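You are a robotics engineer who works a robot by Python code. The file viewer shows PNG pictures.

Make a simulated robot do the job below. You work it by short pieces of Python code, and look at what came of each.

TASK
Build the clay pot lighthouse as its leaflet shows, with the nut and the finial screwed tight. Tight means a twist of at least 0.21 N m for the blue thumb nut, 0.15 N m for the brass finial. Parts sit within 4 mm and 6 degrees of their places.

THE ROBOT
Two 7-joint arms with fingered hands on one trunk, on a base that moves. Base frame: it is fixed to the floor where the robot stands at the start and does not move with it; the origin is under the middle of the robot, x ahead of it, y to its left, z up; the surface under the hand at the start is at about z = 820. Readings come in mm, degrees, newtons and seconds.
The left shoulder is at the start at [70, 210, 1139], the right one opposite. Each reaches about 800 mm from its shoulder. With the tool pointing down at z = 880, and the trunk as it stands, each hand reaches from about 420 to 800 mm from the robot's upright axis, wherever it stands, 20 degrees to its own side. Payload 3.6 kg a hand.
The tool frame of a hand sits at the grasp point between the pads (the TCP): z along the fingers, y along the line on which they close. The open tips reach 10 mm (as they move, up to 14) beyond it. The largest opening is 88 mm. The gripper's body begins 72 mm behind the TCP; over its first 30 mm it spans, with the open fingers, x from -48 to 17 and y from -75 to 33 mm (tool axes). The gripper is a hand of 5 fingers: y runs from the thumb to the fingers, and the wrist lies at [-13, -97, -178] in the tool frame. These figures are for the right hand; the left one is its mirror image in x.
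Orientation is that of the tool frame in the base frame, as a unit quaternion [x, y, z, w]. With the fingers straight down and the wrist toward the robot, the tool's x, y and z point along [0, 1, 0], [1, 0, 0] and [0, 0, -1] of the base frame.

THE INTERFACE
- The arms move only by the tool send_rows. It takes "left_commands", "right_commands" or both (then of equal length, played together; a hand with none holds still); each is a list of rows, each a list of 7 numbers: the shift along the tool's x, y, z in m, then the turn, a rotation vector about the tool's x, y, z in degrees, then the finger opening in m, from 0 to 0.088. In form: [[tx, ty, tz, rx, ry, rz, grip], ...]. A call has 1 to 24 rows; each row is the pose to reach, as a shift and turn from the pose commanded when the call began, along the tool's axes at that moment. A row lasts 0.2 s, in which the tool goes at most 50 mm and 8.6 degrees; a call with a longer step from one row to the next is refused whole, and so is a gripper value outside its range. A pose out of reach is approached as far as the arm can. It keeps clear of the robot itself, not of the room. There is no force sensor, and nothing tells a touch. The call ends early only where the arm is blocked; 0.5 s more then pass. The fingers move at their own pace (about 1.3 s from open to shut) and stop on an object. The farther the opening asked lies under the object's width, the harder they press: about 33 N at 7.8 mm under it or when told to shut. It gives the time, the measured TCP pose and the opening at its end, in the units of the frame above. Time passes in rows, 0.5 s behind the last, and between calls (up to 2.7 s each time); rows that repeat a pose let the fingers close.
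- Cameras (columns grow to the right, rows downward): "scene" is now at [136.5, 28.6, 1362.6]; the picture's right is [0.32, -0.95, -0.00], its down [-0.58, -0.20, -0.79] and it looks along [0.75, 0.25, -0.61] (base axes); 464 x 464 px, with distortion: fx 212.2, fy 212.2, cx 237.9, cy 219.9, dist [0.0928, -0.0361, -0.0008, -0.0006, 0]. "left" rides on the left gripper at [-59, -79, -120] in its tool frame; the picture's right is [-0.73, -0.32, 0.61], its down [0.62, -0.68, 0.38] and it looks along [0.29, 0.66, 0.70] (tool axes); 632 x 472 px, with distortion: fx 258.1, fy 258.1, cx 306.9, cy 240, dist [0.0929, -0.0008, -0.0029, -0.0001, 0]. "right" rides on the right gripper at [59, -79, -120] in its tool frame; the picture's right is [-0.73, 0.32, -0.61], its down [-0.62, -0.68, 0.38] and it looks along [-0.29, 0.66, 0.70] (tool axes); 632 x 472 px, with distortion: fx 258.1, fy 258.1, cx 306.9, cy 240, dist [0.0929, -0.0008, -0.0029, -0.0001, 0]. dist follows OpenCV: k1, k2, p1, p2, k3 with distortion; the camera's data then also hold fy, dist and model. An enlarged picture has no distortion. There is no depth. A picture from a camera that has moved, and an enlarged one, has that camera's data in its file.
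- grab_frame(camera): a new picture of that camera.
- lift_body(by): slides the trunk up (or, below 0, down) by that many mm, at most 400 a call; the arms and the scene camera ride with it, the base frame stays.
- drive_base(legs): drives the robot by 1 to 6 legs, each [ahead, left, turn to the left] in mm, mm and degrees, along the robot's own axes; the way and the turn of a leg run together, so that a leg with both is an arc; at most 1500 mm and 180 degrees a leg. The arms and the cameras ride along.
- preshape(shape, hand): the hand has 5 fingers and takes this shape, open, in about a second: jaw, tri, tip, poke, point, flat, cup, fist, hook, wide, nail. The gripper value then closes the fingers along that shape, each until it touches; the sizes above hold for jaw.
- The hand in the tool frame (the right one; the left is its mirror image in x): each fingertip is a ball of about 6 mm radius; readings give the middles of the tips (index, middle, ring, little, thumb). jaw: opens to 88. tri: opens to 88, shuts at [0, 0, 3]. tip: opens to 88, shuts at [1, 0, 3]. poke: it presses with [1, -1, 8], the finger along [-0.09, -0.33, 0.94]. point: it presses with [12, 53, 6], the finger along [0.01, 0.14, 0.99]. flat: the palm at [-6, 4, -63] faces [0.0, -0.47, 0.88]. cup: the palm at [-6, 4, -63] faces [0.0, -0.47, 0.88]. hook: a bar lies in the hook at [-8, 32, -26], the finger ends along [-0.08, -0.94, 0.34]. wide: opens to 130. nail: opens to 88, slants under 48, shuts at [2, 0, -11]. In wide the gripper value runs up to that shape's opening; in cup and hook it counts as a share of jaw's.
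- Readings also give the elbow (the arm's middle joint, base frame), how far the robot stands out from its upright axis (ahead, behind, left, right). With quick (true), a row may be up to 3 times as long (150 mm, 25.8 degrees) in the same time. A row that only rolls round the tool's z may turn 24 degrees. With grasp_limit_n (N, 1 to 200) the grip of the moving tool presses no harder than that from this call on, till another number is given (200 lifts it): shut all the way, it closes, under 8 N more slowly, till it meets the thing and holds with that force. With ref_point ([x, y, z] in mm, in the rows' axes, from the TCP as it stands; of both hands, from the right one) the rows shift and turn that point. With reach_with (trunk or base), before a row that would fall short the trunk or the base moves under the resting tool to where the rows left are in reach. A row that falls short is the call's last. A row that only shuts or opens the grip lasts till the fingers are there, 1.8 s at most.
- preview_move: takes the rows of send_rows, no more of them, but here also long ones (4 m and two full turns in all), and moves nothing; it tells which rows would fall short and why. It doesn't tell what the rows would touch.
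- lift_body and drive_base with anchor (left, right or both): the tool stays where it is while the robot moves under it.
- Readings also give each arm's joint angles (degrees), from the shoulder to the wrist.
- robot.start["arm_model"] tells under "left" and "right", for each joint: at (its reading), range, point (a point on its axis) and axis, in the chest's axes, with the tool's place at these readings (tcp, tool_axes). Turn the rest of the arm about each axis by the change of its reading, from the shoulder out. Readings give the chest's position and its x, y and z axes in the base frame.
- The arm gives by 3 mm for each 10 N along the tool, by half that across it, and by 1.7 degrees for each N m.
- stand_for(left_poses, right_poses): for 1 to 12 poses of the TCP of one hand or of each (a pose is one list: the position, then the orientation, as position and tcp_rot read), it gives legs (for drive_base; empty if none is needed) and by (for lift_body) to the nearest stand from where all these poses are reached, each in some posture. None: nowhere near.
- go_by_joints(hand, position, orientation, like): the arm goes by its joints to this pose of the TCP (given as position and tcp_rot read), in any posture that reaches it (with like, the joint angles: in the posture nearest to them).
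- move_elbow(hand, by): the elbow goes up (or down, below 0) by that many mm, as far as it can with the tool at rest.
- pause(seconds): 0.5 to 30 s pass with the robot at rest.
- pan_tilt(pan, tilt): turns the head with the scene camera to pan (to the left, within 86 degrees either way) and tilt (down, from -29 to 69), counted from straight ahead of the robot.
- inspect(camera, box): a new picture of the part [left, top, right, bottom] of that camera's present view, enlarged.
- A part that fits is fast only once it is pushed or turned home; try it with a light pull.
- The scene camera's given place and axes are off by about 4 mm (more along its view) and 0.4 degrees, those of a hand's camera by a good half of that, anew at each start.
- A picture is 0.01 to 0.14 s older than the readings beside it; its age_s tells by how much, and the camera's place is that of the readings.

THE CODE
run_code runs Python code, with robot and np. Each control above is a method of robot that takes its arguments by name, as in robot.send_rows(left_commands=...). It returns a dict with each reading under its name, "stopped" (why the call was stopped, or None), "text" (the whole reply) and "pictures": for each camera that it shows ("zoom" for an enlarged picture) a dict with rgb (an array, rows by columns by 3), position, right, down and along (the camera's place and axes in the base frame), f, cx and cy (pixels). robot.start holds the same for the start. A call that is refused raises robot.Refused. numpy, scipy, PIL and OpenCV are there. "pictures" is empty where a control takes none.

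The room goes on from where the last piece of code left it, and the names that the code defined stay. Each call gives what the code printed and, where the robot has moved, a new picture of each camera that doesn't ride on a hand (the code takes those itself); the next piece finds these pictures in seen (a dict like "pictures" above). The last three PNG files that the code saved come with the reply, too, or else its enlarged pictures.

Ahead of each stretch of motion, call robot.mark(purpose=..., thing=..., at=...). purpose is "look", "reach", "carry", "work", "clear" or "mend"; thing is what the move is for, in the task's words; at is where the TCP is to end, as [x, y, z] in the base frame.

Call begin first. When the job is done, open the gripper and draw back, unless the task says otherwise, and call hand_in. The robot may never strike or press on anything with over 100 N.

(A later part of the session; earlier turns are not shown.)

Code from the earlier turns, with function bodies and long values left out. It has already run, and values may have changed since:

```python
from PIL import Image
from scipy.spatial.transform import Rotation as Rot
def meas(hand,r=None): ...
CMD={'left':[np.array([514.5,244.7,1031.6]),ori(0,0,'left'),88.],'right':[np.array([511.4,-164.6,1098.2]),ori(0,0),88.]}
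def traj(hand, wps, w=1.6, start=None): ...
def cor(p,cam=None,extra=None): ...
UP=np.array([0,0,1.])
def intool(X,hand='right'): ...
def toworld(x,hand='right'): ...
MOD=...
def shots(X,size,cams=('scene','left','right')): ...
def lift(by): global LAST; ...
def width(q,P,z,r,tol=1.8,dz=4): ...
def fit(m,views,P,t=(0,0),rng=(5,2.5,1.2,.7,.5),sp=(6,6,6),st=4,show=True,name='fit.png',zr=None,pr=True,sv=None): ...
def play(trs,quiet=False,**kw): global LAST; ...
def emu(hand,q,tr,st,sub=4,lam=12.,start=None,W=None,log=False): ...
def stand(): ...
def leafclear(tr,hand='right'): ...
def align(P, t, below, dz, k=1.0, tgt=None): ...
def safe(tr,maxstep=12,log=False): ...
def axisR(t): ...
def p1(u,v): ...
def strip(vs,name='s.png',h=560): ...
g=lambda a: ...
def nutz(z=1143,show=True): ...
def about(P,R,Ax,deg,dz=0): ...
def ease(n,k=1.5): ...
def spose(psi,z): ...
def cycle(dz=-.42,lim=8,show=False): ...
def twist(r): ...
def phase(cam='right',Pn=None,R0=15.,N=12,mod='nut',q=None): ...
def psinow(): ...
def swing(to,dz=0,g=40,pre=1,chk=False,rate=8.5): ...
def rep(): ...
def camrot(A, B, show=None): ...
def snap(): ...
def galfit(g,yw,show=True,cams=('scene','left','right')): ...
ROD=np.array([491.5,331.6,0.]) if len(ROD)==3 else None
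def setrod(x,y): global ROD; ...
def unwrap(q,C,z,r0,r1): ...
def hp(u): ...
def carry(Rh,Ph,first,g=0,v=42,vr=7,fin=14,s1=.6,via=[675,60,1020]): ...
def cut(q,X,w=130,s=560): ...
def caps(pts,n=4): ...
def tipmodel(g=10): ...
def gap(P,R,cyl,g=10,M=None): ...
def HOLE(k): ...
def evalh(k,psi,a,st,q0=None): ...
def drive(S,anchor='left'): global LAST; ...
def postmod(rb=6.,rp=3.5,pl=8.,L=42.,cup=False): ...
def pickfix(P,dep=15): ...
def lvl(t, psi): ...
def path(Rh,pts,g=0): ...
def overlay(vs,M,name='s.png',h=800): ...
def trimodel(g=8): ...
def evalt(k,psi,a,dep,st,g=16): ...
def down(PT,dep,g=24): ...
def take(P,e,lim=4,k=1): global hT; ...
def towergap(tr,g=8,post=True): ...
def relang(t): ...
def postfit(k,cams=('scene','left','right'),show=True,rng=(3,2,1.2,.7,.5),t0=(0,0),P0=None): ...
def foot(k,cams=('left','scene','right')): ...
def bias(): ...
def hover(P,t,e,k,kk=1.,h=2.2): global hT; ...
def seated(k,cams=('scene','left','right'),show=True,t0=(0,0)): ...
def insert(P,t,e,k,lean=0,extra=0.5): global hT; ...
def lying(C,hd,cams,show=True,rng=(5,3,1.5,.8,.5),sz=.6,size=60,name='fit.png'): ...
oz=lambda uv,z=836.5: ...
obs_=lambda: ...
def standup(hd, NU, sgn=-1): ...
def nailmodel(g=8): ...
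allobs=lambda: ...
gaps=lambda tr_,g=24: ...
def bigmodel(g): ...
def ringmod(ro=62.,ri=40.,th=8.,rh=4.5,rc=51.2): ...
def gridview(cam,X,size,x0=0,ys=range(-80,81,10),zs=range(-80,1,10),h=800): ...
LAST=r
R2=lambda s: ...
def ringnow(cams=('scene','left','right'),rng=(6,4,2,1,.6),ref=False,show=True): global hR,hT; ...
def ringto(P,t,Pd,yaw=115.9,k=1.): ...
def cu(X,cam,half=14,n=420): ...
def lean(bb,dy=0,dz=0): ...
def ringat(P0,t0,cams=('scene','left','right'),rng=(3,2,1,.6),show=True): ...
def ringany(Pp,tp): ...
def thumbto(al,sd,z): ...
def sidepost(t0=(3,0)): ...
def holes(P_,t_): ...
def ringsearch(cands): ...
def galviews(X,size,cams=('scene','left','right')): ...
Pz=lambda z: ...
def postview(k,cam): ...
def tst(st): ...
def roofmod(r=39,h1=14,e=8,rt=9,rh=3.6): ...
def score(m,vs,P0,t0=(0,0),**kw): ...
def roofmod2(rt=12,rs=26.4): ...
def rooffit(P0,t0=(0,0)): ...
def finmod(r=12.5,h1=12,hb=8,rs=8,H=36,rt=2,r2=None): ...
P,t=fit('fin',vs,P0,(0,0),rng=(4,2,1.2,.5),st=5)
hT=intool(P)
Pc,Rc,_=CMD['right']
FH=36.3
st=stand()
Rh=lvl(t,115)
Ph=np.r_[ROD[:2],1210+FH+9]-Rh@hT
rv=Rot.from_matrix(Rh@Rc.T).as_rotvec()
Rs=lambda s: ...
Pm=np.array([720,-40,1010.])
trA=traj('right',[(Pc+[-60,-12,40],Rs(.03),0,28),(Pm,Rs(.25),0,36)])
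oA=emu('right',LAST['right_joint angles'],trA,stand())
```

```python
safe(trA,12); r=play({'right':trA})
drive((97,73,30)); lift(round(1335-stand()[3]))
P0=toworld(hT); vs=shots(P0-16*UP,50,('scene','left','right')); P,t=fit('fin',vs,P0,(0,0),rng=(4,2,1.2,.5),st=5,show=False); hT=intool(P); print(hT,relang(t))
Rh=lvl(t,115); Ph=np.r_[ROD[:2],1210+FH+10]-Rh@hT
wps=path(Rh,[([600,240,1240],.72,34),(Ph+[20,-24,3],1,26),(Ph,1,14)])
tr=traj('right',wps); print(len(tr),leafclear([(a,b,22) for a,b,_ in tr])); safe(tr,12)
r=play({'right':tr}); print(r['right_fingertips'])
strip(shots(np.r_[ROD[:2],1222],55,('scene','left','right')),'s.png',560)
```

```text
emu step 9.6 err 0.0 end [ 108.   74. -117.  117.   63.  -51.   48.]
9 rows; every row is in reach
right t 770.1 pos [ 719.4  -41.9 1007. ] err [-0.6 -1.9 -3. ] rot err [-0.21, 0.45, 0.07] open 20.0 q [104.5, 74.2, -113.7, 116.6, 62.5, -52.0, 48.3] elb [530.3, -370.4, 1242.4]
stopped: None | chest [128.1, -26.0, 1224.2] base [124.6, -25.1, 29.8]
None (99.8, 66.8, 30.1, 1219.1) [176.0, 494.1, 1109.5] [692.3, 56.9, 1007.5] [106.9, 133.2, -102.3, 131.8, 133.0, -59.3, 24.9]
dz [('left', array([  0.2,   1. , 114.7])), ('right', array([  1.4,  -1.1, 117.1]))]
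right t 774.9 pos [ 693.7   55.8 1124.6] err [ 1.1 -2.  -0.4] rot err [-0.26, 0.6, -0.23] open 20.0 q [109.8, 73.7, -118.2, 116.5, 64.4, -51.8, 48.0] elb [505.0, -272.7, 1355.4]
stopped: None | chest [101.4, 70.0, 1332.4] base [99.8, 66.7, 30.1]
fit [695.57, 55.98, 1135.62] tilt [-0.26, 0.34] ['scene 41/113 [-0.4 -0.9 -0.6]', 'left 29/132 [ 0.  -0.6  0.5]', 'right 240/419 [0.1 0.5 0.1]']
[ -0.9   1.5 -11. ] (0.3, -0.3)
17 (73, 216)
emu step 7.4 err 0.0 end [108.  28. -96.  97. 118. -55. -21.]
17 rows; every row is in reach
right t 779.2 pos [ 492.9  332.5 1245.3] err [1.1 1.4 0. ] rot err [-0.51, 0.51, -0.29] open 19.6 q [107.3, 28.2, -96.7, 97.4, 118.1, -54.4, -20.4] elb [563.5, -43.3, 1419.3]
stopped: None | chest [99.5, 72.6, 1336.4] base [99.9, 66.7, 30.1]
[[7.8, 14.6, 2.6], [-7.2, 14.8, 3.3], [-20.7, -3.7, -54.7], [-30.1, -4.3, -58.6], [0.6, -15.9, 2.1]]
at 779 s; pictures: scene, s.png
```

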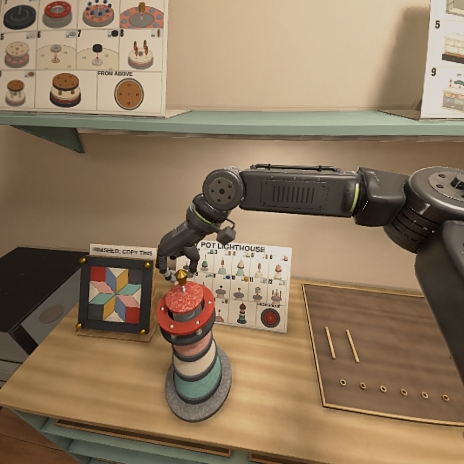

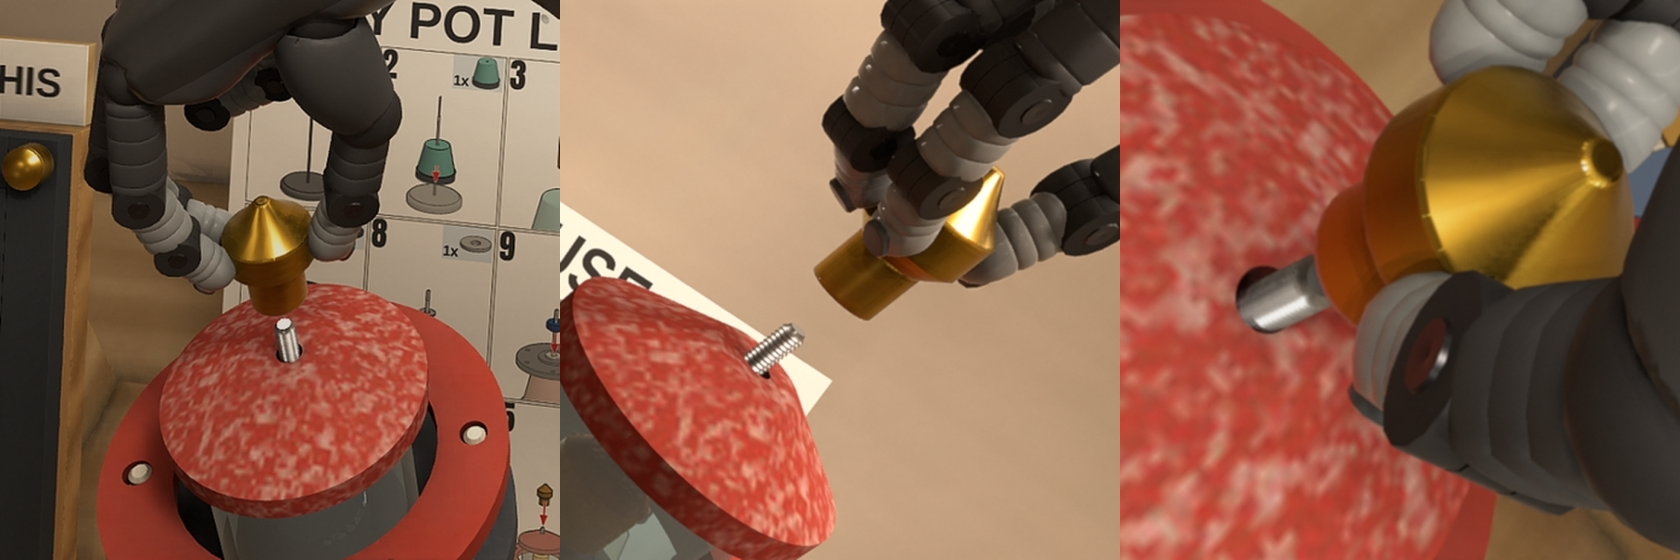

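```python
ROOFC=np.array([491.8,332.7,1199.8]); MOD['roofv']=dict(pieces=MOD['roof']['pieces'][:1],circ=[(39,-14)])
MOD['stub']=dict(pieces=[[(2.2,0),(2.95,-.8),(2.95,-9)]],circ=[])
def topviews(X,size,cams=('scene','left','right'),stub=True,pr=True):
    ref=shots(ROOFC-12*UP,100,cams); vs=shots(X,size,cams); out=[]
    for q,rf in zip(vs,ref):
        Pg,_=fit('roofv',[rf],ROOFC+REF2.get(q['cam'],0),(0,0),rng=(3,1.5,.8,.5),st=.05,sp=(1.5,1.5,1.5),sv=[[.01]*3],show=False,pr=False); e=Pg-ROOFC
        if q['cam']!='right': REF2[q['cam']]=e
        q=dict(q); q['position']=np.array(q['position'])-e; txt=''
        if stub:
            c=cor(q); o=[width(q,ROD,z,2.9,1.2) for z in ((1203,1205,1207) if q['cam']!='right' else (1202,1203,1204))]; txt=[np.round(a[:2],2).tolist() for a in o]
        if pr: print('ref',q['cam'],e.round(2).tolist(),txt)
        out.append(q)
    return out
REF2={}
def finfit(P0,t0=(0,0),cams=('scene','left','right'),show=True,stub=True,rng=(3,1.5,.8,.5),pr=True):
    vs=topviews(P0-20*UP,55,cams,stub,pr); P,t=fit('fin',vs,P0,t0,rng=rng,st=4,sv=[[.25]*3]*len(cams),show=show,pr=pr); B=P+axisR(t)@[0,0,-FH]
    print('foot - rod',(B-ROD)[:2].round(2).tolist(),'foot z %.2f'%B[2],'tilt',np.round(t,2).tolist(),'in tool',intool(P)); return P,t
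P,t=finfit(toworld(hT))
```

```text
ref scene [-1.27, -0.5, -0.29] [[-0.25, 2.15], [-0.23, 2.17], [-0.23, 2.12]]
ref left [1.12, 0.92, -2.23] [[0.15, 2.05], [0.02, 2.17], [0.02, 2.17]]
ref right [0.02, -0.46, 0.35] [[-0.0, 2.4], [-0.5, 2.95], [-0.5, 2.95]]
fit [494.55, 334.42, 1257.93] tilt [-1.04, 1.56] ['scene 73/151 [0.1 0.  0.1]', 'left 57/212 [-0.1 -0.1 -0.1]', 'right 245/409 [-0.   0.1  0.1]']
foot - rod [1.56, 0.96] foot z 1221.65 tilt [-1.04, 1.56] in tool [ -2.1   1.1 -12.7]
at 779 s; pictures: fit.png
```

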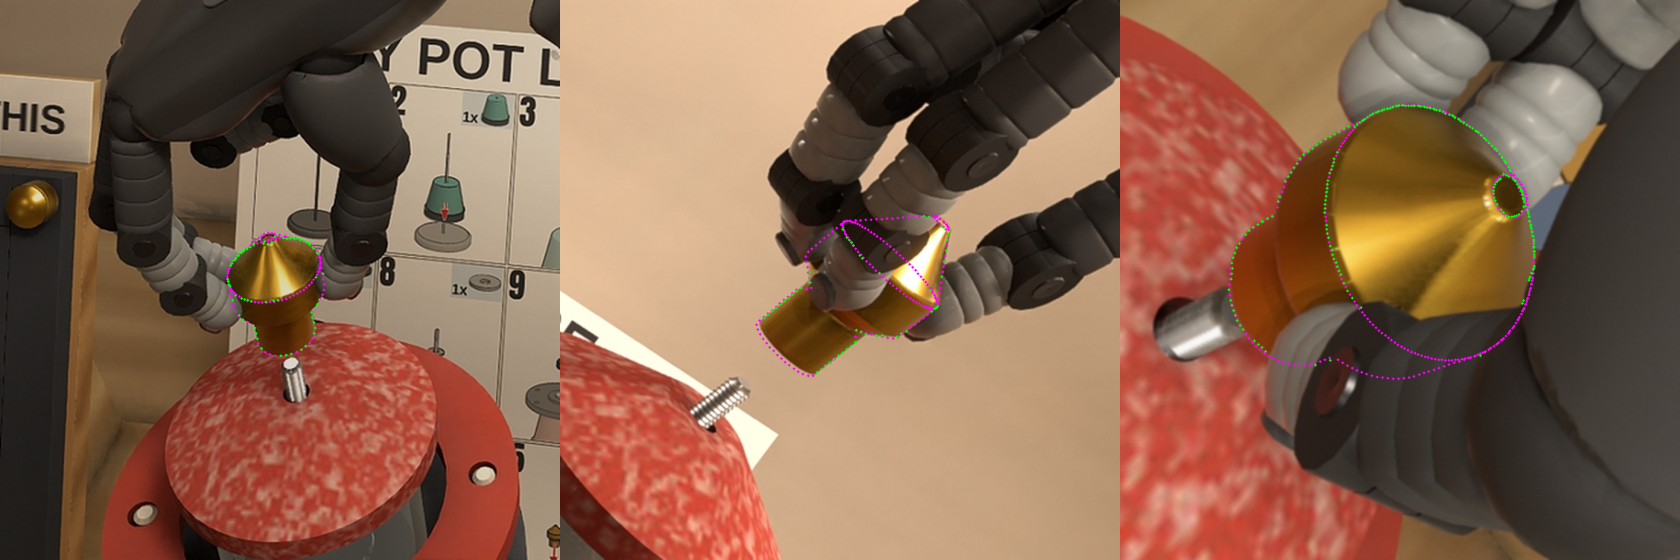

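```python
vs=topviews(P-20*UP,55,stub=False); res=[]
for h1 in (10.5,11,11.5):
  for hb in (8,9):
    for H_ in (24,24.5,25):
      for rt in (1.7,2):
        n,P_,t_,txt=score(finmod(12.5,h1,hb,8,h1+H_,rt),vs,P-(11.5-h1)*UP,t,rng=(1.5,.7,.5),st=4,sv=[[.25]*3]*3); res.append((n,h1,hb,H_,rt,txt))
for x in sorted(res)[::-1][:5]: print(x)
_,h1,hb,H_,rt,_=max(res); FH=h1+H_; MOD['fin']=finmod(12.5,h1,hb,8,FH,rt); P,t=finfit(P-(11.5-h1)*UP,t,stub=False,show=False)
hT=intool(P); P1,R1=align(P,t,FH,P[2]-FH-1212.2)
r=play({'right':traj('right',[(P1,R1,0,4,3)])})
P,t=finfit(toworld(hT),stub=False)
```

```text
ref scene [-1.32, -0.55, -0.21] 
ref left [1.29, 0.83, -2.3] 
ref right [0.02, -0.46, 0.36] 
(392, 11.5, 9, 24.5, 1.7, "fit [494.63, 334.28, 1258.1] tilt [-0.99, 1.85] ['scene 83/151 [ 0. -0. -0.]', 'left 70/210 [-0.  -0.1 -0. ]', 'right 239/401 [-0.   0.1  0. ]']\n")
(387, 11.5, 9, 25, 2, "fit [494.52, 334.37, 1257.97] tilt [-0.97, 1.42] ['scene 88/152 [ 0.1 -0.  -0. ]', 'left 62/212 [-0.1 -0.1  0. ]', 'right 237/406 [-0.   0.2  0. ]']\n")
(387, 11.5, 8, 24.5, 1.7, "fit [494.53, 334.21, 1258.12] tilt [-0.85, 1.67] ['scene 89/151 [-0. -0. -0.]', 'left 63/212 [ 0. -0. -0.]', 'right 235/400 [0.  0.1 0. ]']\n")
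(380, 11.5, 9, 25, 1.7, "fit [494.58, 334.26, 1258.05] tilt [-0.82, 1.61] ['scene 90/152 [ 0.1 -0.  -0. ]', 'left 59/210 [-0.  -0.1  0. ]', 'right 231/402 [-0.   0.1  0. ]']\n")
(380, 11.5, 8, 24.5, 2, "fit [494.53, 334.31, 1258.06] tilt [-1.05, 1.66] ['scene 82/152 [-0.  -0.1 -0. ]', 'left 72/214 [ 0. -0.  0.]', 'right 226/405 [-0.   0.1  0. ]']\n")
ref scene [-1.32, -0.55, -0.19] 
ref left [1.35, 0.8, -2.33] 
ref right [0.02, -0.46, 0.35] 
fit [494.58, 334.32, 1258.14] tilt [-1.18, 1.79] ['scene 81/151 [-0. -0. -0.]', 'left 72/209 [-0. -0. -0.]', 'right 209/401 [0.  0.1 0.1]']
foot - rod [1.46, 0.78] foot z 1222.17 tilt [-1.18, 1.79] in tool [ -2.1   1.  -12.9]
right t 780.5 pos [ 490.2  329.3 1236.4] err [ 0.6 -0.6  1.1] rot err [-0.23, 0.51, -0.18] open 19.6 q [107.2, 29.4, -97.7, 100.7, 114.8, -51.5, -18.9] elb [560.5, -48.9, 1417.3]
stopped: None | chest [99.4, 72.6, 1336.4] base [99.9, 66.7, 30.1]
ref scene [-1.24, -0.59, -0.22] 
ref left [1.34, 0.66, -2.31] 
ref right [0.09, 0.02, -0.07] 
fit [492.1, 331.19, 1249.08] tilt [0.5, -0.1] ['scene 84/147 [-0.   0.1  0. ]', 'left 76/208 [-0.  -0.1 -0. ]', 'right 223/398 [ 0. -0. -0.]']
foot - rod [0.16, -1.3] foot z 1213.08 tilt [0.5, -0.1] in tool [ -2.8   1.1 -12.6]
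at 781 s; pictures: scene, fit.png
```

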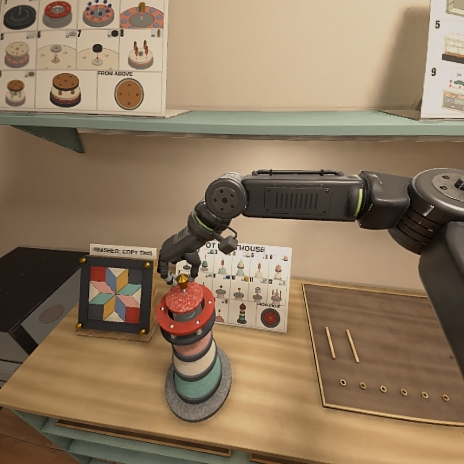

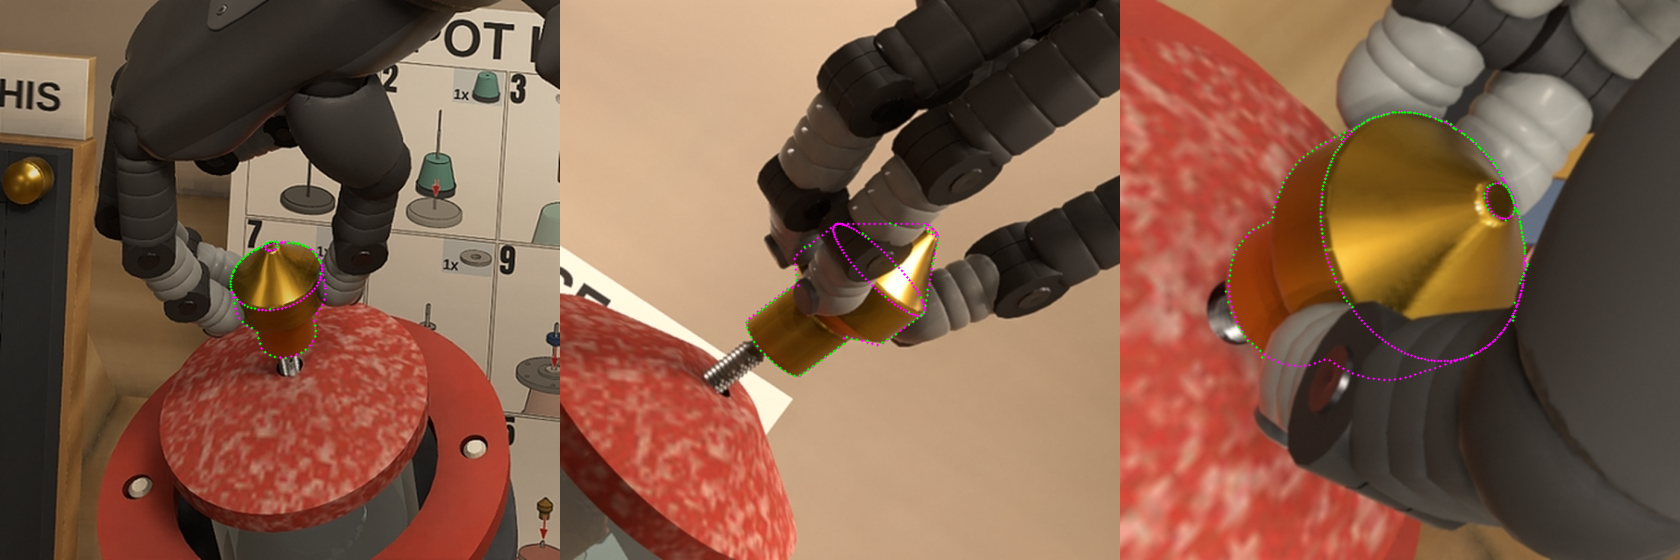

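```python
Pq=P; Pc,Rc,_=CMD['right']; B=P+axisR(t)@[0,0,-FH]; P1=Pc-(B-ROD)*[1,1,0]
r=play({'right':traj('right',[(P1-1*UP,Rc,0,1),(P1-2.8*UP,Rc,0,1.5)],w=1.2)})
P,t=finfit(Pq+[0,1.3,-2.8],t,stub=False)
```

```text
right t 781.7 pos [ 489.   330.2 1232.8] err [-0.5 -1.   0.3] rot err [-0.14, 0.65, -0.18] open 19.6 q [106.9, 29.2, -97.7, 100.6, 114.6, -51.2, -18.9] elb [560.3, -50.7, 1415.7]
stopped: None | chest [99.3, 72.2, 1336.5] base [99.9, 66.6, 30.1]
ref scene [-1.48, -0.86, -0.06] 
ref left [1.32, 0.56, -2.38] 
ref right [0.01, -0.14, 0.33] 
fit [491.32, 331.97, 1247.21] tilt [0.49, -0.42] ['scene 89/149 [ 0. -0. -0.]', 'left 72/205 [-0. -0. -0.]', 'right 229/400 [-0.   0.1  0. ]']
foot - rod [-0.42, -0.53] foot z 1211.21 tilt [0.49, -0.42] in tool [ -3.2   0.8 -14.3]
at 782 s; pictures: scene, fit.png
```

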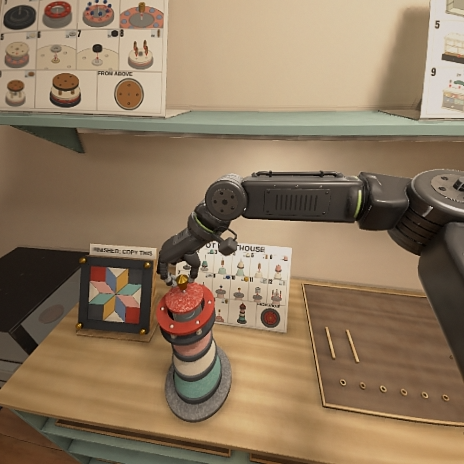

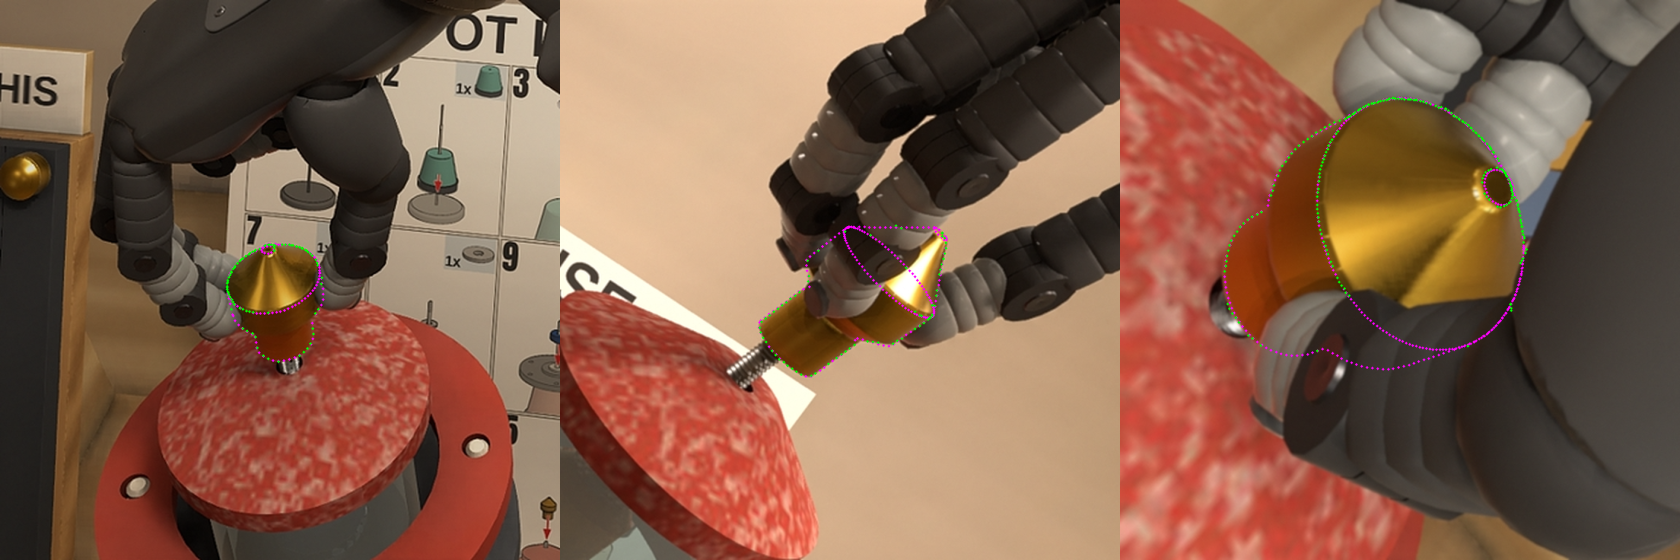

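```python
Pq=P; Pc,Rc,_=CMD['right']; B=P+axisR(t)@[0,0,-FH]; P1=Pc-(B-ROD)*[1,1,0]
robot.mark(purpose='work',thing='brass finial',at=(P1-10*UP).tolist())
r=play({'right':[(P1,Rc,0),(P1-1*UP,Rc,0),(P1-2*UP,Rc,0),(P1-3*UP,Rc,0)]})
P,t=finfit(Pq+[.4,.5,-2],t,stub=False); print(r['right_fingertips'])
```

```text
right t 783.0 pos [ 492.1  330.8 1229.3] err [ 2.2 -0.9 -0.2] rot err [-0.14, 0.65, -0.18] open 19.2 q [106.4, 29.3, -97.9, 100.7, 114.2, -50.9, -19.0] elb [565.0, -52.6, 1412.9]
stopped: None | chest [99.4, 72.5, 1336.4] base [99.9, 66.7, 30.1]
ref scene [-1.31, -0.61, -0.1] 
ref left [1.4, 0.6, -2.24] 
ref right [-0.6, -0.62, 0.17] 
fit [492.48, 333.1, 1242.05] tilt [0.63, -0.93] ['scene 78/145 [-0. -0. -0.]', 'left 78/203 [-0.  -0.1 -0. ]', 'right 205/395 [0.  0.1 0.1]']
foot - rod [1.07, 0.7] foot z 1206.05 tilt [0.63, -0.93] in tool [ -1.6   2.1 -12.7]
[[6.8, 14.4, 3.0], [-8.5, 14.6, 3.1], [-20.7, -3.7, -54.7], [-30.1, -4.3, -58.6], [0.5, -15.9, 2.5]]
at 783 s; pictures: scene, fit.png
```

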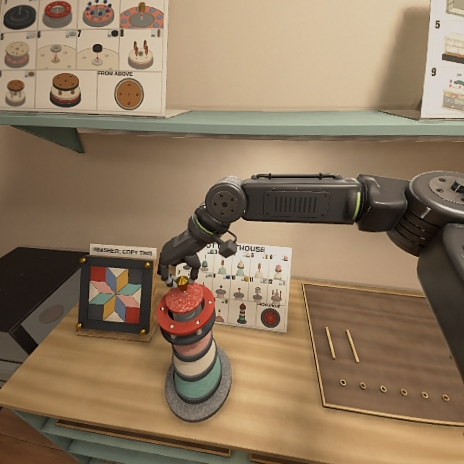

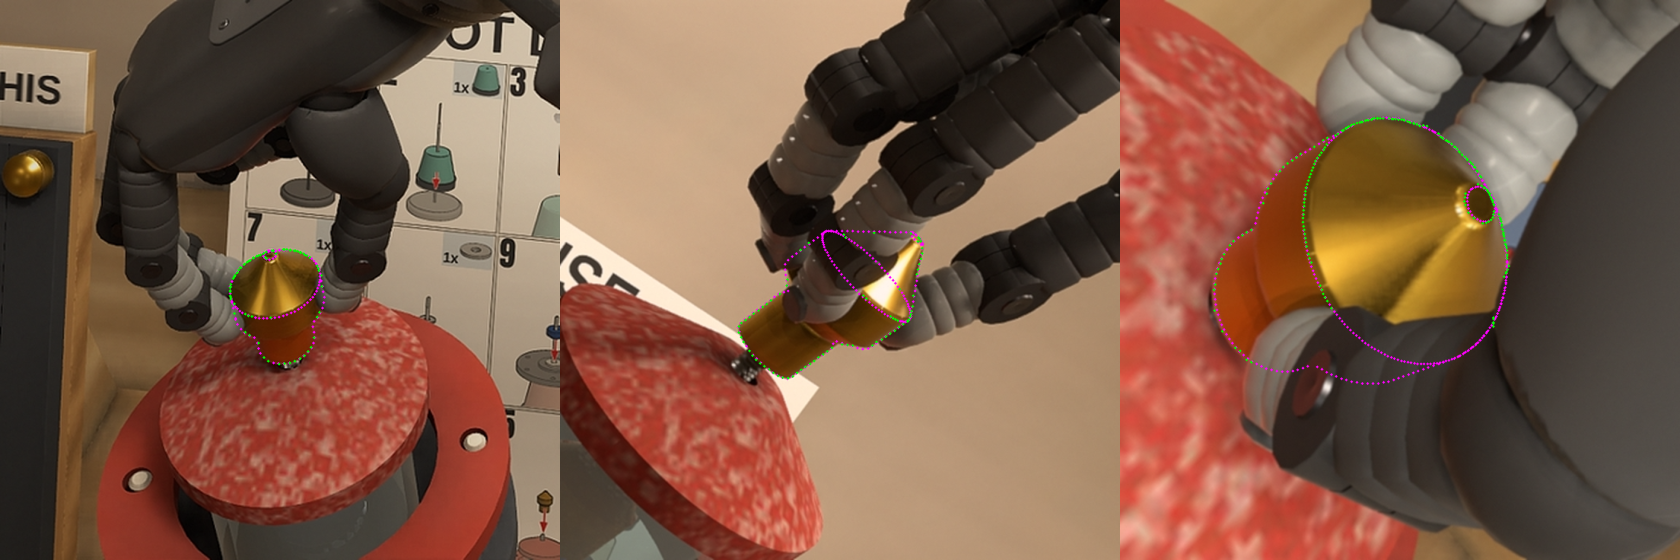

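```python
Pq=P; Pc,Rc,_=CMD['right']; P1=Pc+[-.6,-.4,0]
r=play({'right':[(P1-.5*UP,Rc,0),(P1-1.5*UP,Rc,0),(P1-2.5*UP,Rc,0)]})
P,t=finfit(Pq+[-.5,-.3,-1.5],t,stub=False); print(r['right_fingertips'])
```

```text
right t 784.0 pos [ 491.   331.4 1228.3] err [1.7 0.1 1.3] rot err [-0.14, 0.65, -0.18] open 19.2 q [106.3, 29.2, -98.1, 100.9, 113.8, -50.6, -18.7] elb [565.3, -48.0, 1411.0]
stopped: None | chest [101.8, 71.7, 1336.7] base [99.9, 66.7, 30.1]
ref scene [-1.27, -0.54, -0.32] 
ref left [1.11, 0.54, -2.31] 
ref right [-0.85, -0.02, 0.44] 
fit [492.74, 333.44, 1240.08] tilt [0.02, 0.17] ['scene 81/147 [-0. -0. -0.]', 'left 65/202 [-0. -0. -0.]', 'right 215/398 [0. 0. 0.]']
foot - rod [0.64, 0.65] foot z 1204.08 tilt [0.02, 0.17] in tool [ -2.7   1.3 -11.7]
[[7.5, 14.0, 2.4], [-8.5, 14.6, 3.1], [-20.7, -3.7, -54.7], [-30.1, -4.3, -58.6], [0.5, -15.9, 2.5]]
at 784 s; pictures: scene, fit.png
```

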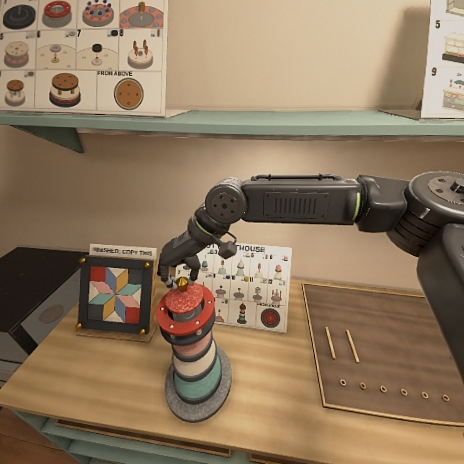

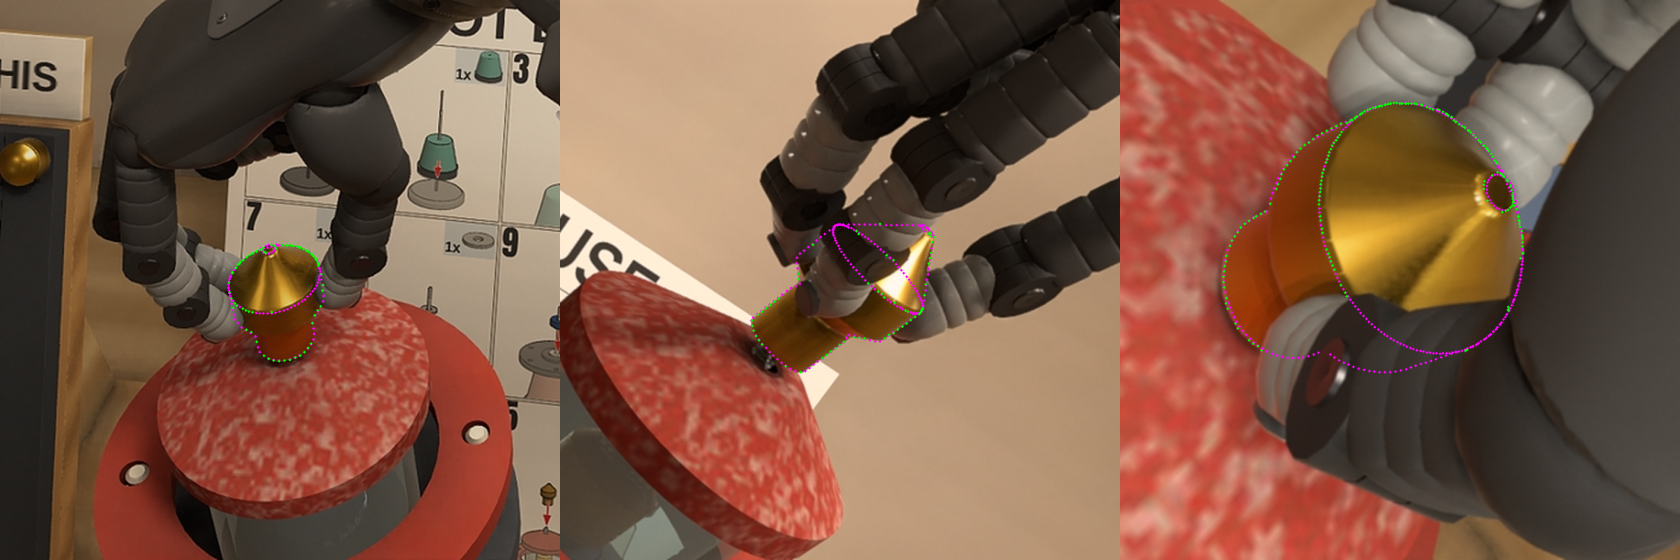

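```python
Pq=P; Pc,Rc,_=CMD['right']; P1=Pc+[-.5,-.5,0]
r=play({'right':[(P1-.7*UP,Rc,0),(P1-1.6*UP,Rc,0)]})
P,t=finfit(Pq+[-.4,-.4,-.8],t,stub=False); print(r['right_fingertips'])
```

```text
right t 784.5 pos [ 490.8  331.3 1227.9] err [2.  0.5 2.5] rot err [-0.14, 0.65, -0.18] open 19.4 q [106.3, 29.4, -98.1, 101.1, 113.7, -50.5, -18.6] elb [563.7, -48.9, 1410.6]
stopped: None | chest [101.7, 72.0, 1336.7] base [99.9, 66.7, 30.1]
ref scene [-1.22, -0.47, -0.34] 
ref left [1.28, 0.73, -2.28] 
ref right [-0.75, -0.06, 0.34] 
fit [492.76, 333.43, 1239.99] tilt [0.13, 0.15] ['scene 80/146 [ 0.  0. -0.]', 'left 69/204 [-0.  -0.1 -0. ]', 'right 225/398 [0.  0.1 0. ]']
foot - rod [0.67, 0.71] foot z 1203.99 tilt [0.13, 0.15] in tool [ -3.    1.3 -12. ]
[[7.5, 14.0, 2.4], [-7.4, 15.6, 2.6], [-20.7, -3.7, -54.7], [-30.1, -4.3, -58.6], [0.5, -15.9, 2.5]]
at 785 s; pictures: scene, fit.png
```

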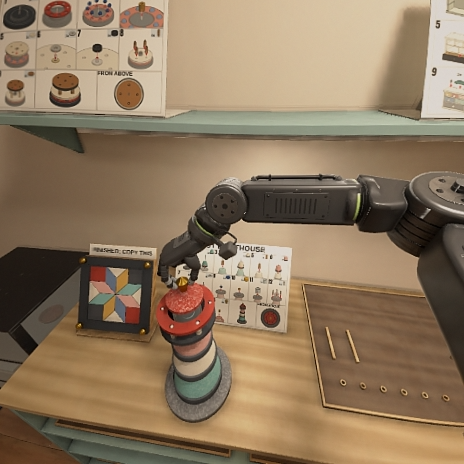

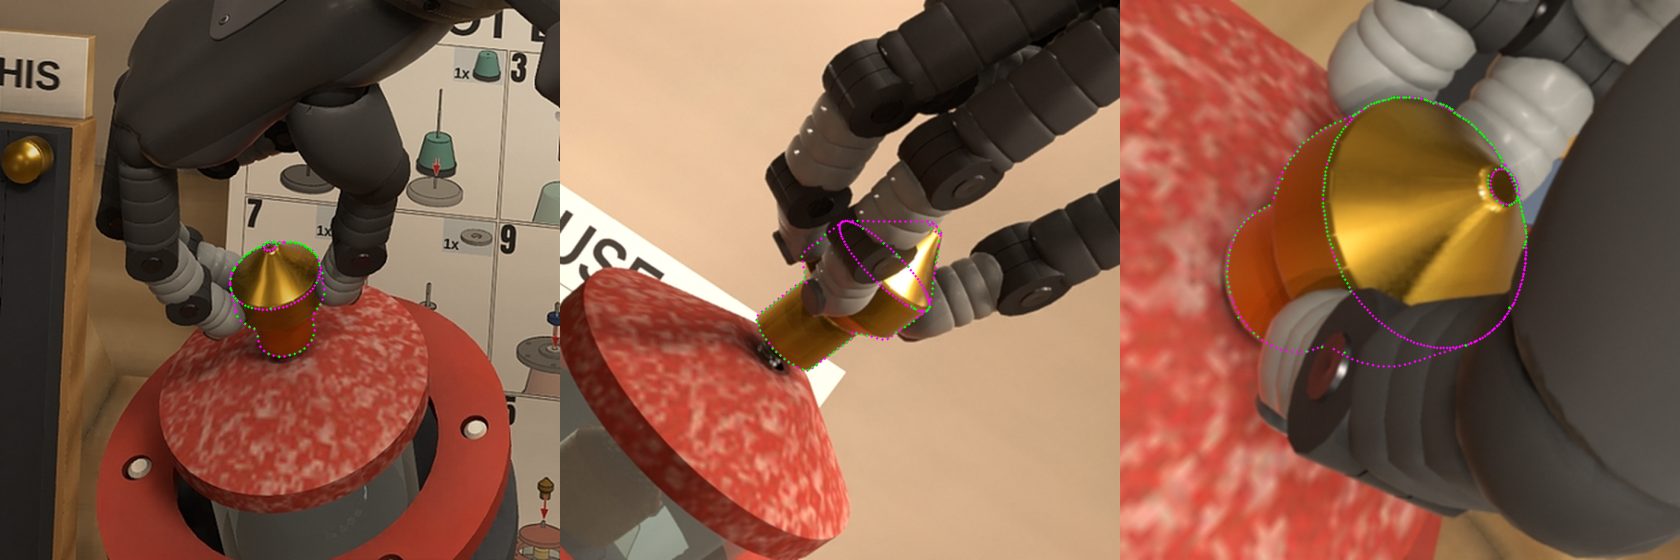

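```python
Pc,Rc,_=CMD['right']
Pb=np.array([490.3,332.1,1226.2]); Rb=Rc.copy(); HF=np.array([-.9,1.3,2.7]); AX=Pb+Rb@HF; PSI0=float(np.degrees(np.arctan2(Rb[1,1],Rb[0,1]))); print(Pc,AX,PSI0)
def spose(psi,z):
    P_,R_=about(Pb,Rb,AX,psi-PSI0); return np.r_[P_[:2],z],R_
SCR=dict(psi=PSI0,z=1226.2)
tr=[(Pb,Rb,0)]+swing(-3,-.35,0,0,False,rate=12); print(len(tr)); safe(tr,22,log=3)
```

```text
[ 488.8  330.8 1225.4] [ 490.6  333.7 1223.5] 115.01697343138936
12
   [106.  29. -98. 101. 114. -51. -19.] err 0 step 1 [ 561.  -53. 1413.]
   [ 119.   27. -110.  111.   92.  -42.   31.] err 0 step 21 [ 542.  -55. 1466.]
   [ 126.   18. -114.  114.   78.  -57.   82.] err 0 step 14 [ 514.  -16. 1505.]
   [ 128.    6. -115.  106.   88.  -76.  112.] err 0 step 8 [ 480.   40. 1519.]
   [ 131.   -2. -119.   99.   99.  -81.  122.] err 0 step 5 [ 452.   68. 1529.]
emu step 21.5 err 0.0 end [ 131.   -2. -119.   99.   99.  -81.  122.]
12 rows; every row is in reach
at 785 s; pictures: scene
```

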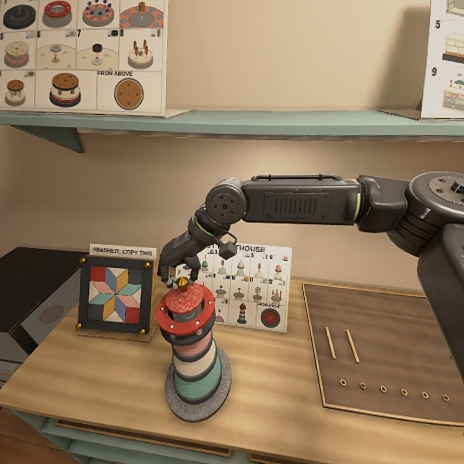

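```python
SCR=dict(psi=PSI0,z=1226.2)
tr=[(Pb,Rb,0)]+swing(5,-.3,0,0,False,rate=8.3); print(len(tr))
r=play({'right':tr}); print(r['right_fingertips'])
P,t=finfit(P-.3*UP,t,stub=False)
```

```text
16
right t 788.2 pos [ 490.6  333.8 1226.3] err [ 1.4 -0.8  0.4] rot err [-0.25, 0.61, -0.22] open 19.4 q [133.9, -0.6, -120.8, 102.1, 97.1, -74.2, 117.0] elb [451.4, 64.0, 1536.2]
stopped: None | chest [100.4, 71.4, 1334.5] base [99.9, 66.6, 30.1]
[[8.2, 15.3, 2.3], [-7.4, 15.6, 2.6], [-20.7, -3.7, -54.7], [-30.1, -4.3, -58.6], [0.5, -15.9, 2.5]]
ref scene [-1.1, -0.59, -0.31] 
ref left [1.38, 0.24, -2.21] 
ref right [0.13, -1.32, 0.76] 
fit [492.74, 333.25, 1239.86] tilt [0.07, 0.39] ['scene 67/146 [0. 0. 0.]', 'left 70/201 [-0.   0.  -0.1]', 'right 216/403 [ 0.  -0.   0.1]']
foot - rod [0.5, 0.49] foot z 1203.87 tilt [0.07, 0.39] in tool [ -1.2   2.1 -13.5]
at 788 s; pictures: scene, fit.png
```

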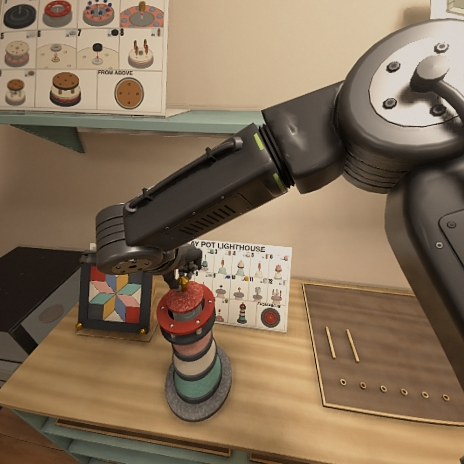

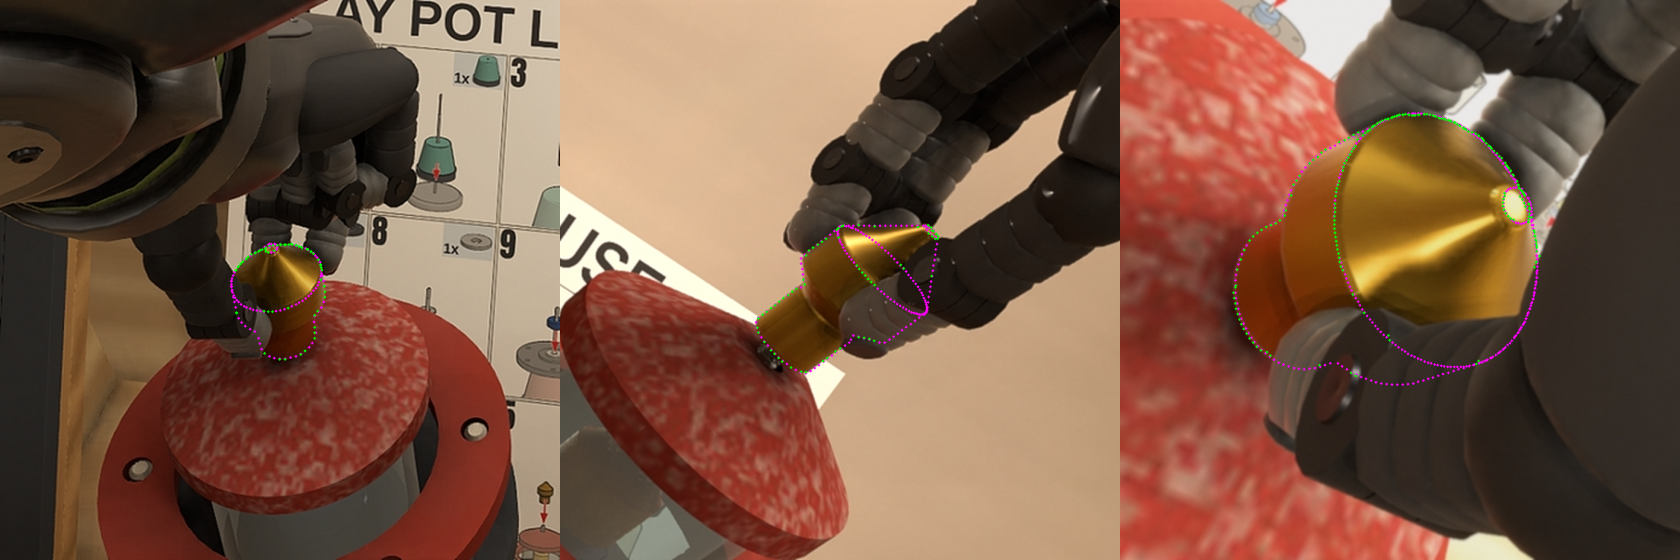

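```python
def roterr(): return Rot.from_matrix(meas('right')[1]@CMD['right'][1].T).as_rotvec(degrees=True)[2]
def cycle(hi=120,lo=2,lim=8,dz=None,zg=None,show=True):
    global P,t
    # open, swing back, close, turn clockwise
    z_=(P[2]-1240.0+1226.7) if zg is None else zg
    tr=swing(hi,z_-SCR['z'],36,1,False,rate=8.5); r=play({'right':tr},quiet=True)
    Pc,Rc,_=CMD['right']; tr=[(Pc,Rc,0)]+swing(lo,-(hi-lo)/360 if dz is None else dz,0,0,False,rate=8.5); r=play({'right':tr},quiet=True,grasp_limit_n=lim)
    P,t=finfit(P-.3*UP,(0,0),stub=False,pr=False,show=show); print('   t',r['time_s'],'rot err z %.2f'%roterr(),'pos err',meas('right')[0]-CMD['right'][0],r['right_fingertips'][0],r['right_fingertips'][1],r['right_fingertips'][4],r['right_opening'])
sv_=dict(SCR); t_=swing(120,0,36,1); t_+=swing(2,0,0,0); SCR.update(sv_); safe(t_,22)
cycle(); cycle()
```

```text
emu step 15.9 err 0.0 end [ 135.   -2. -122.  101.  100.  -74.  118.]
31 rows; every row is in reach
foot - rod [0.52, 0.58] foot z 1203.61 tilt [0.14, 0.3] in tool [ -1.3   0.8 -11.9]
   t 797.5 rot err z -0.05 pos err [ 2.6 -0.5  1.5] [8.1, 12.6, 4.3] [-7.5, 15.4, 3.8] [-0.9, -16.1, 2.2] 16.9
foot - rod [0.55, 0.44] foot z 1203.22 tilt [-0.07, 0.52] in tool [ -0.2   1.6 -13.3]
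   t 806.6 rot err z -0.21 pos err [ 2.  -1.7 -0.1] [6.8, 14.1, 3.1] [-7.3, 16.0, 3.9] [0.7, -16.3, 2.5] 18.0
at 807 s; pictures: scene, fit.png
```

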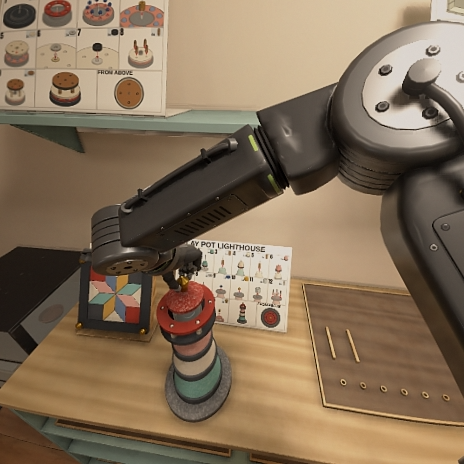

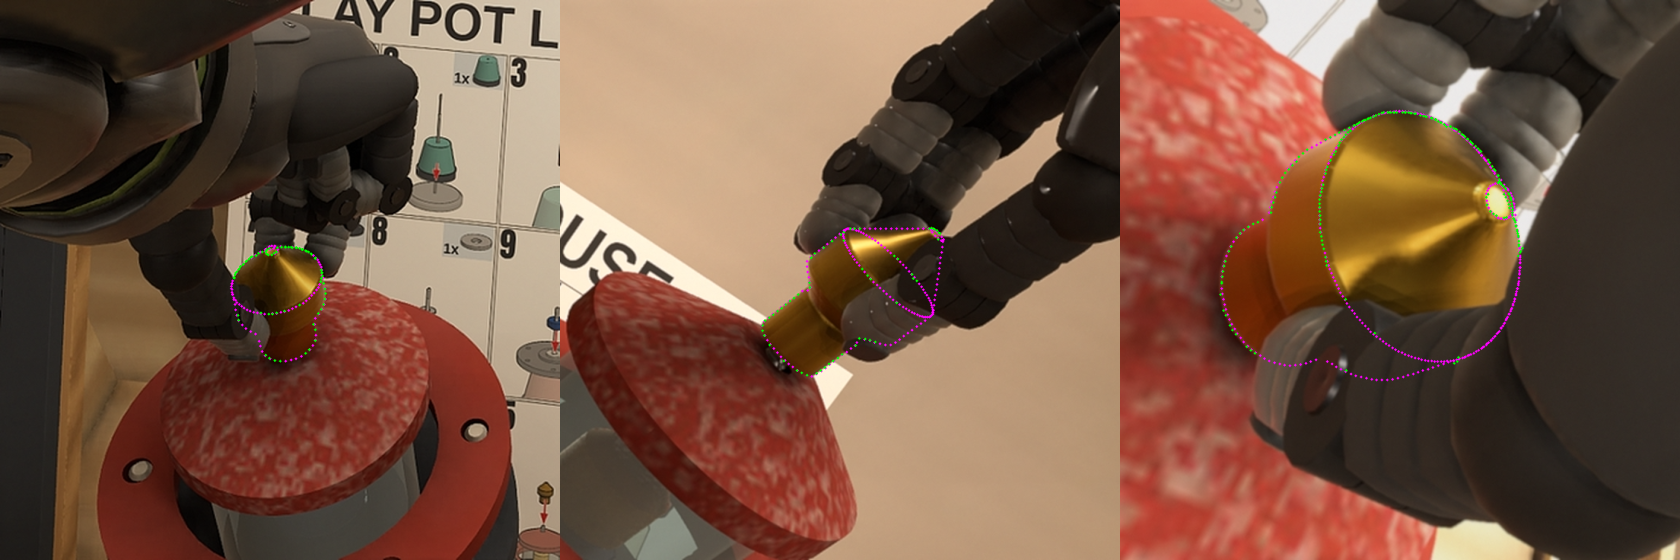

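```python
for k in range(7):
    z0=P[2]; cycle(show=(k==6))
    if P[2]-FH<1201.0 or roterr()>.35 or P[2]>z0+.1 or abs(REF2['scene'][:2]-[-1.2,-.55]).max()>1.2: break
print(REF2)
```

```text
foot - rod [0.49, 0.47] foot z 1202.95 tilt [0.33, 0.24] in tool [ -2.4   1.5 -13.7]
   t 815.5 rot err z -0.21 pos err [ 1.9  0.2 -0.4] [9.1, 13.3, 4.1] [-8.3, 16.3, 3.1] [-0.2, -15.4, 1.8] 18.2
foot - rod [0.49, 0.48] foot z 1202.62 tilt [0.12, 0.48] in tool [ -2.4   1.7 -10.9]
   t 824.3 rot err z -0.05 pos err [1.7 0.4 2.3] [6.8, 14.2, 3.2] [-8.7, 16.1, 2.9] [0.8, -16.8, 2.2] 20.1
foot - rod [0.5, 0.43] foot z 1202.27 tilt [0.05, 0.39] in tool [ -1.2   0.8 -12.9]
   t 833.4 rot err z -0.05 pos err [ 2.7 -0.8  0.3] [6.9, 13.6, 3.1] [-7.6, 15.6, 2.4] [-0.4, -17.8, 2.4] 18.8
foot - rod [0.63, 0.48] foot z 1201.91 tilt [0.14, 0.29] in tool [ -2.    0.7 -14.3]
   t 842.5 rot err z -0.05 pos err [ 2.9  0.  -1. ] [7.9, 12.4, 3.7] [-7.7, 14.6, 4.0] [-0.2, -16.9, 2.2] 16.4
foot - rod [0.61, 0.42] foot z 1201.53 tilt [-0.05, 0.3] in tool [ -0.9   3.4 -12.9]
   t 851.3 rot err z -0.21 pos err [ 0.2 -1.1  0.3] [7.2, 14.9, 3.0] [-7.9, 15.9, 3.6] [-0.4, -16.9, 2.6] 19.9
foot - rod [0.77, 0.45] foot z 1201.18 tilt [0.13, 0.13] in tool [ -1.7   2.  -13.3]
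   t 860.5 rot err z -0.21 pos err [ 1.6 -0.3 -0.1] [8.3, 14.2, 2.5] [-6.8, 14.2, 4.0] [-1.8, -16.7, 1.3] 18.9
foot - rod [0.62, 0.4] foot z 1201.00 tilt [-0.11, 0.34] in tool [ -0.3   1.9 -12.6]
   t 869.8 rot err z -0.06 pos err [ 1.6 -1.7  0.8] [7.0, 13.9, 3.0] [-7.7, 15.6, 3.8] [-0.3, -17.0, 1.9] 19.9
{'scene': array([-1.1, -0.2, -0.5]), 'left': array([-1.2, -0.4, -1.7])}
at 870 s; pictures: scene, fit.png
```

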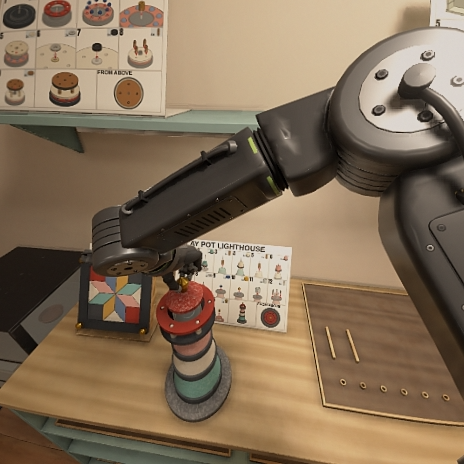

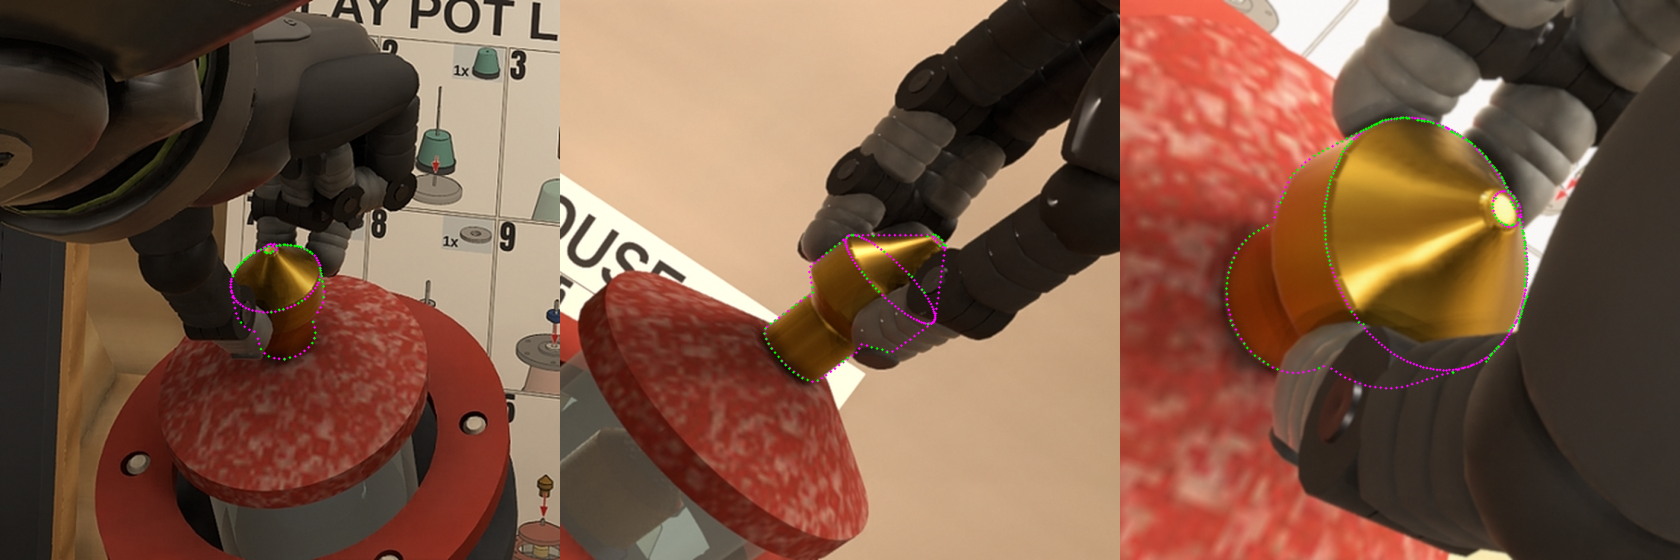

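```python
for k in range(2):
    z0=P[2]; cycle(show=(k==1))
    if roterr()>.15 or P[2]>z0-.1: break
print(REF2)
Image.fromarray(np.hstack([cu(np.r_[ROD[:2],1203],c_,14,540) for c_ in ('left','scene','right')])).save('o.png')
```

```text
foot - rod [0.61, 0.37] foot z 1200.64 tilt [-0.11, 0.24] in tool [ -1.    0.3 -13.1]
   t 878.8 rot err z -0.05 pos err [ 3.2 -0.9  0.1] [8.0, 14.1, 2.7] [-8.1, 14.6, 4.3] [-0.9, -17.1, 1.7] 19.1
foot - rod [0.68, 0.39] foot z 1200.30 tilt [-0.25, 0.5] in tool [ -1.1   1.8 -13.7]
   t 887.5 rot err z -0.38 pos err [ 1.9 -0.8 -0.4] [6.6, 14.5, 3.3] [-7.4, 14.9, 4.0] [-0.8, -16.7, 2.6] 17.4
{'scene': array([-1. , -0.3, -0.6]), 'left': array([-1.3, -0.4, -1.6])}
at 888 s; pictures: scene, fit.png, o.png
```

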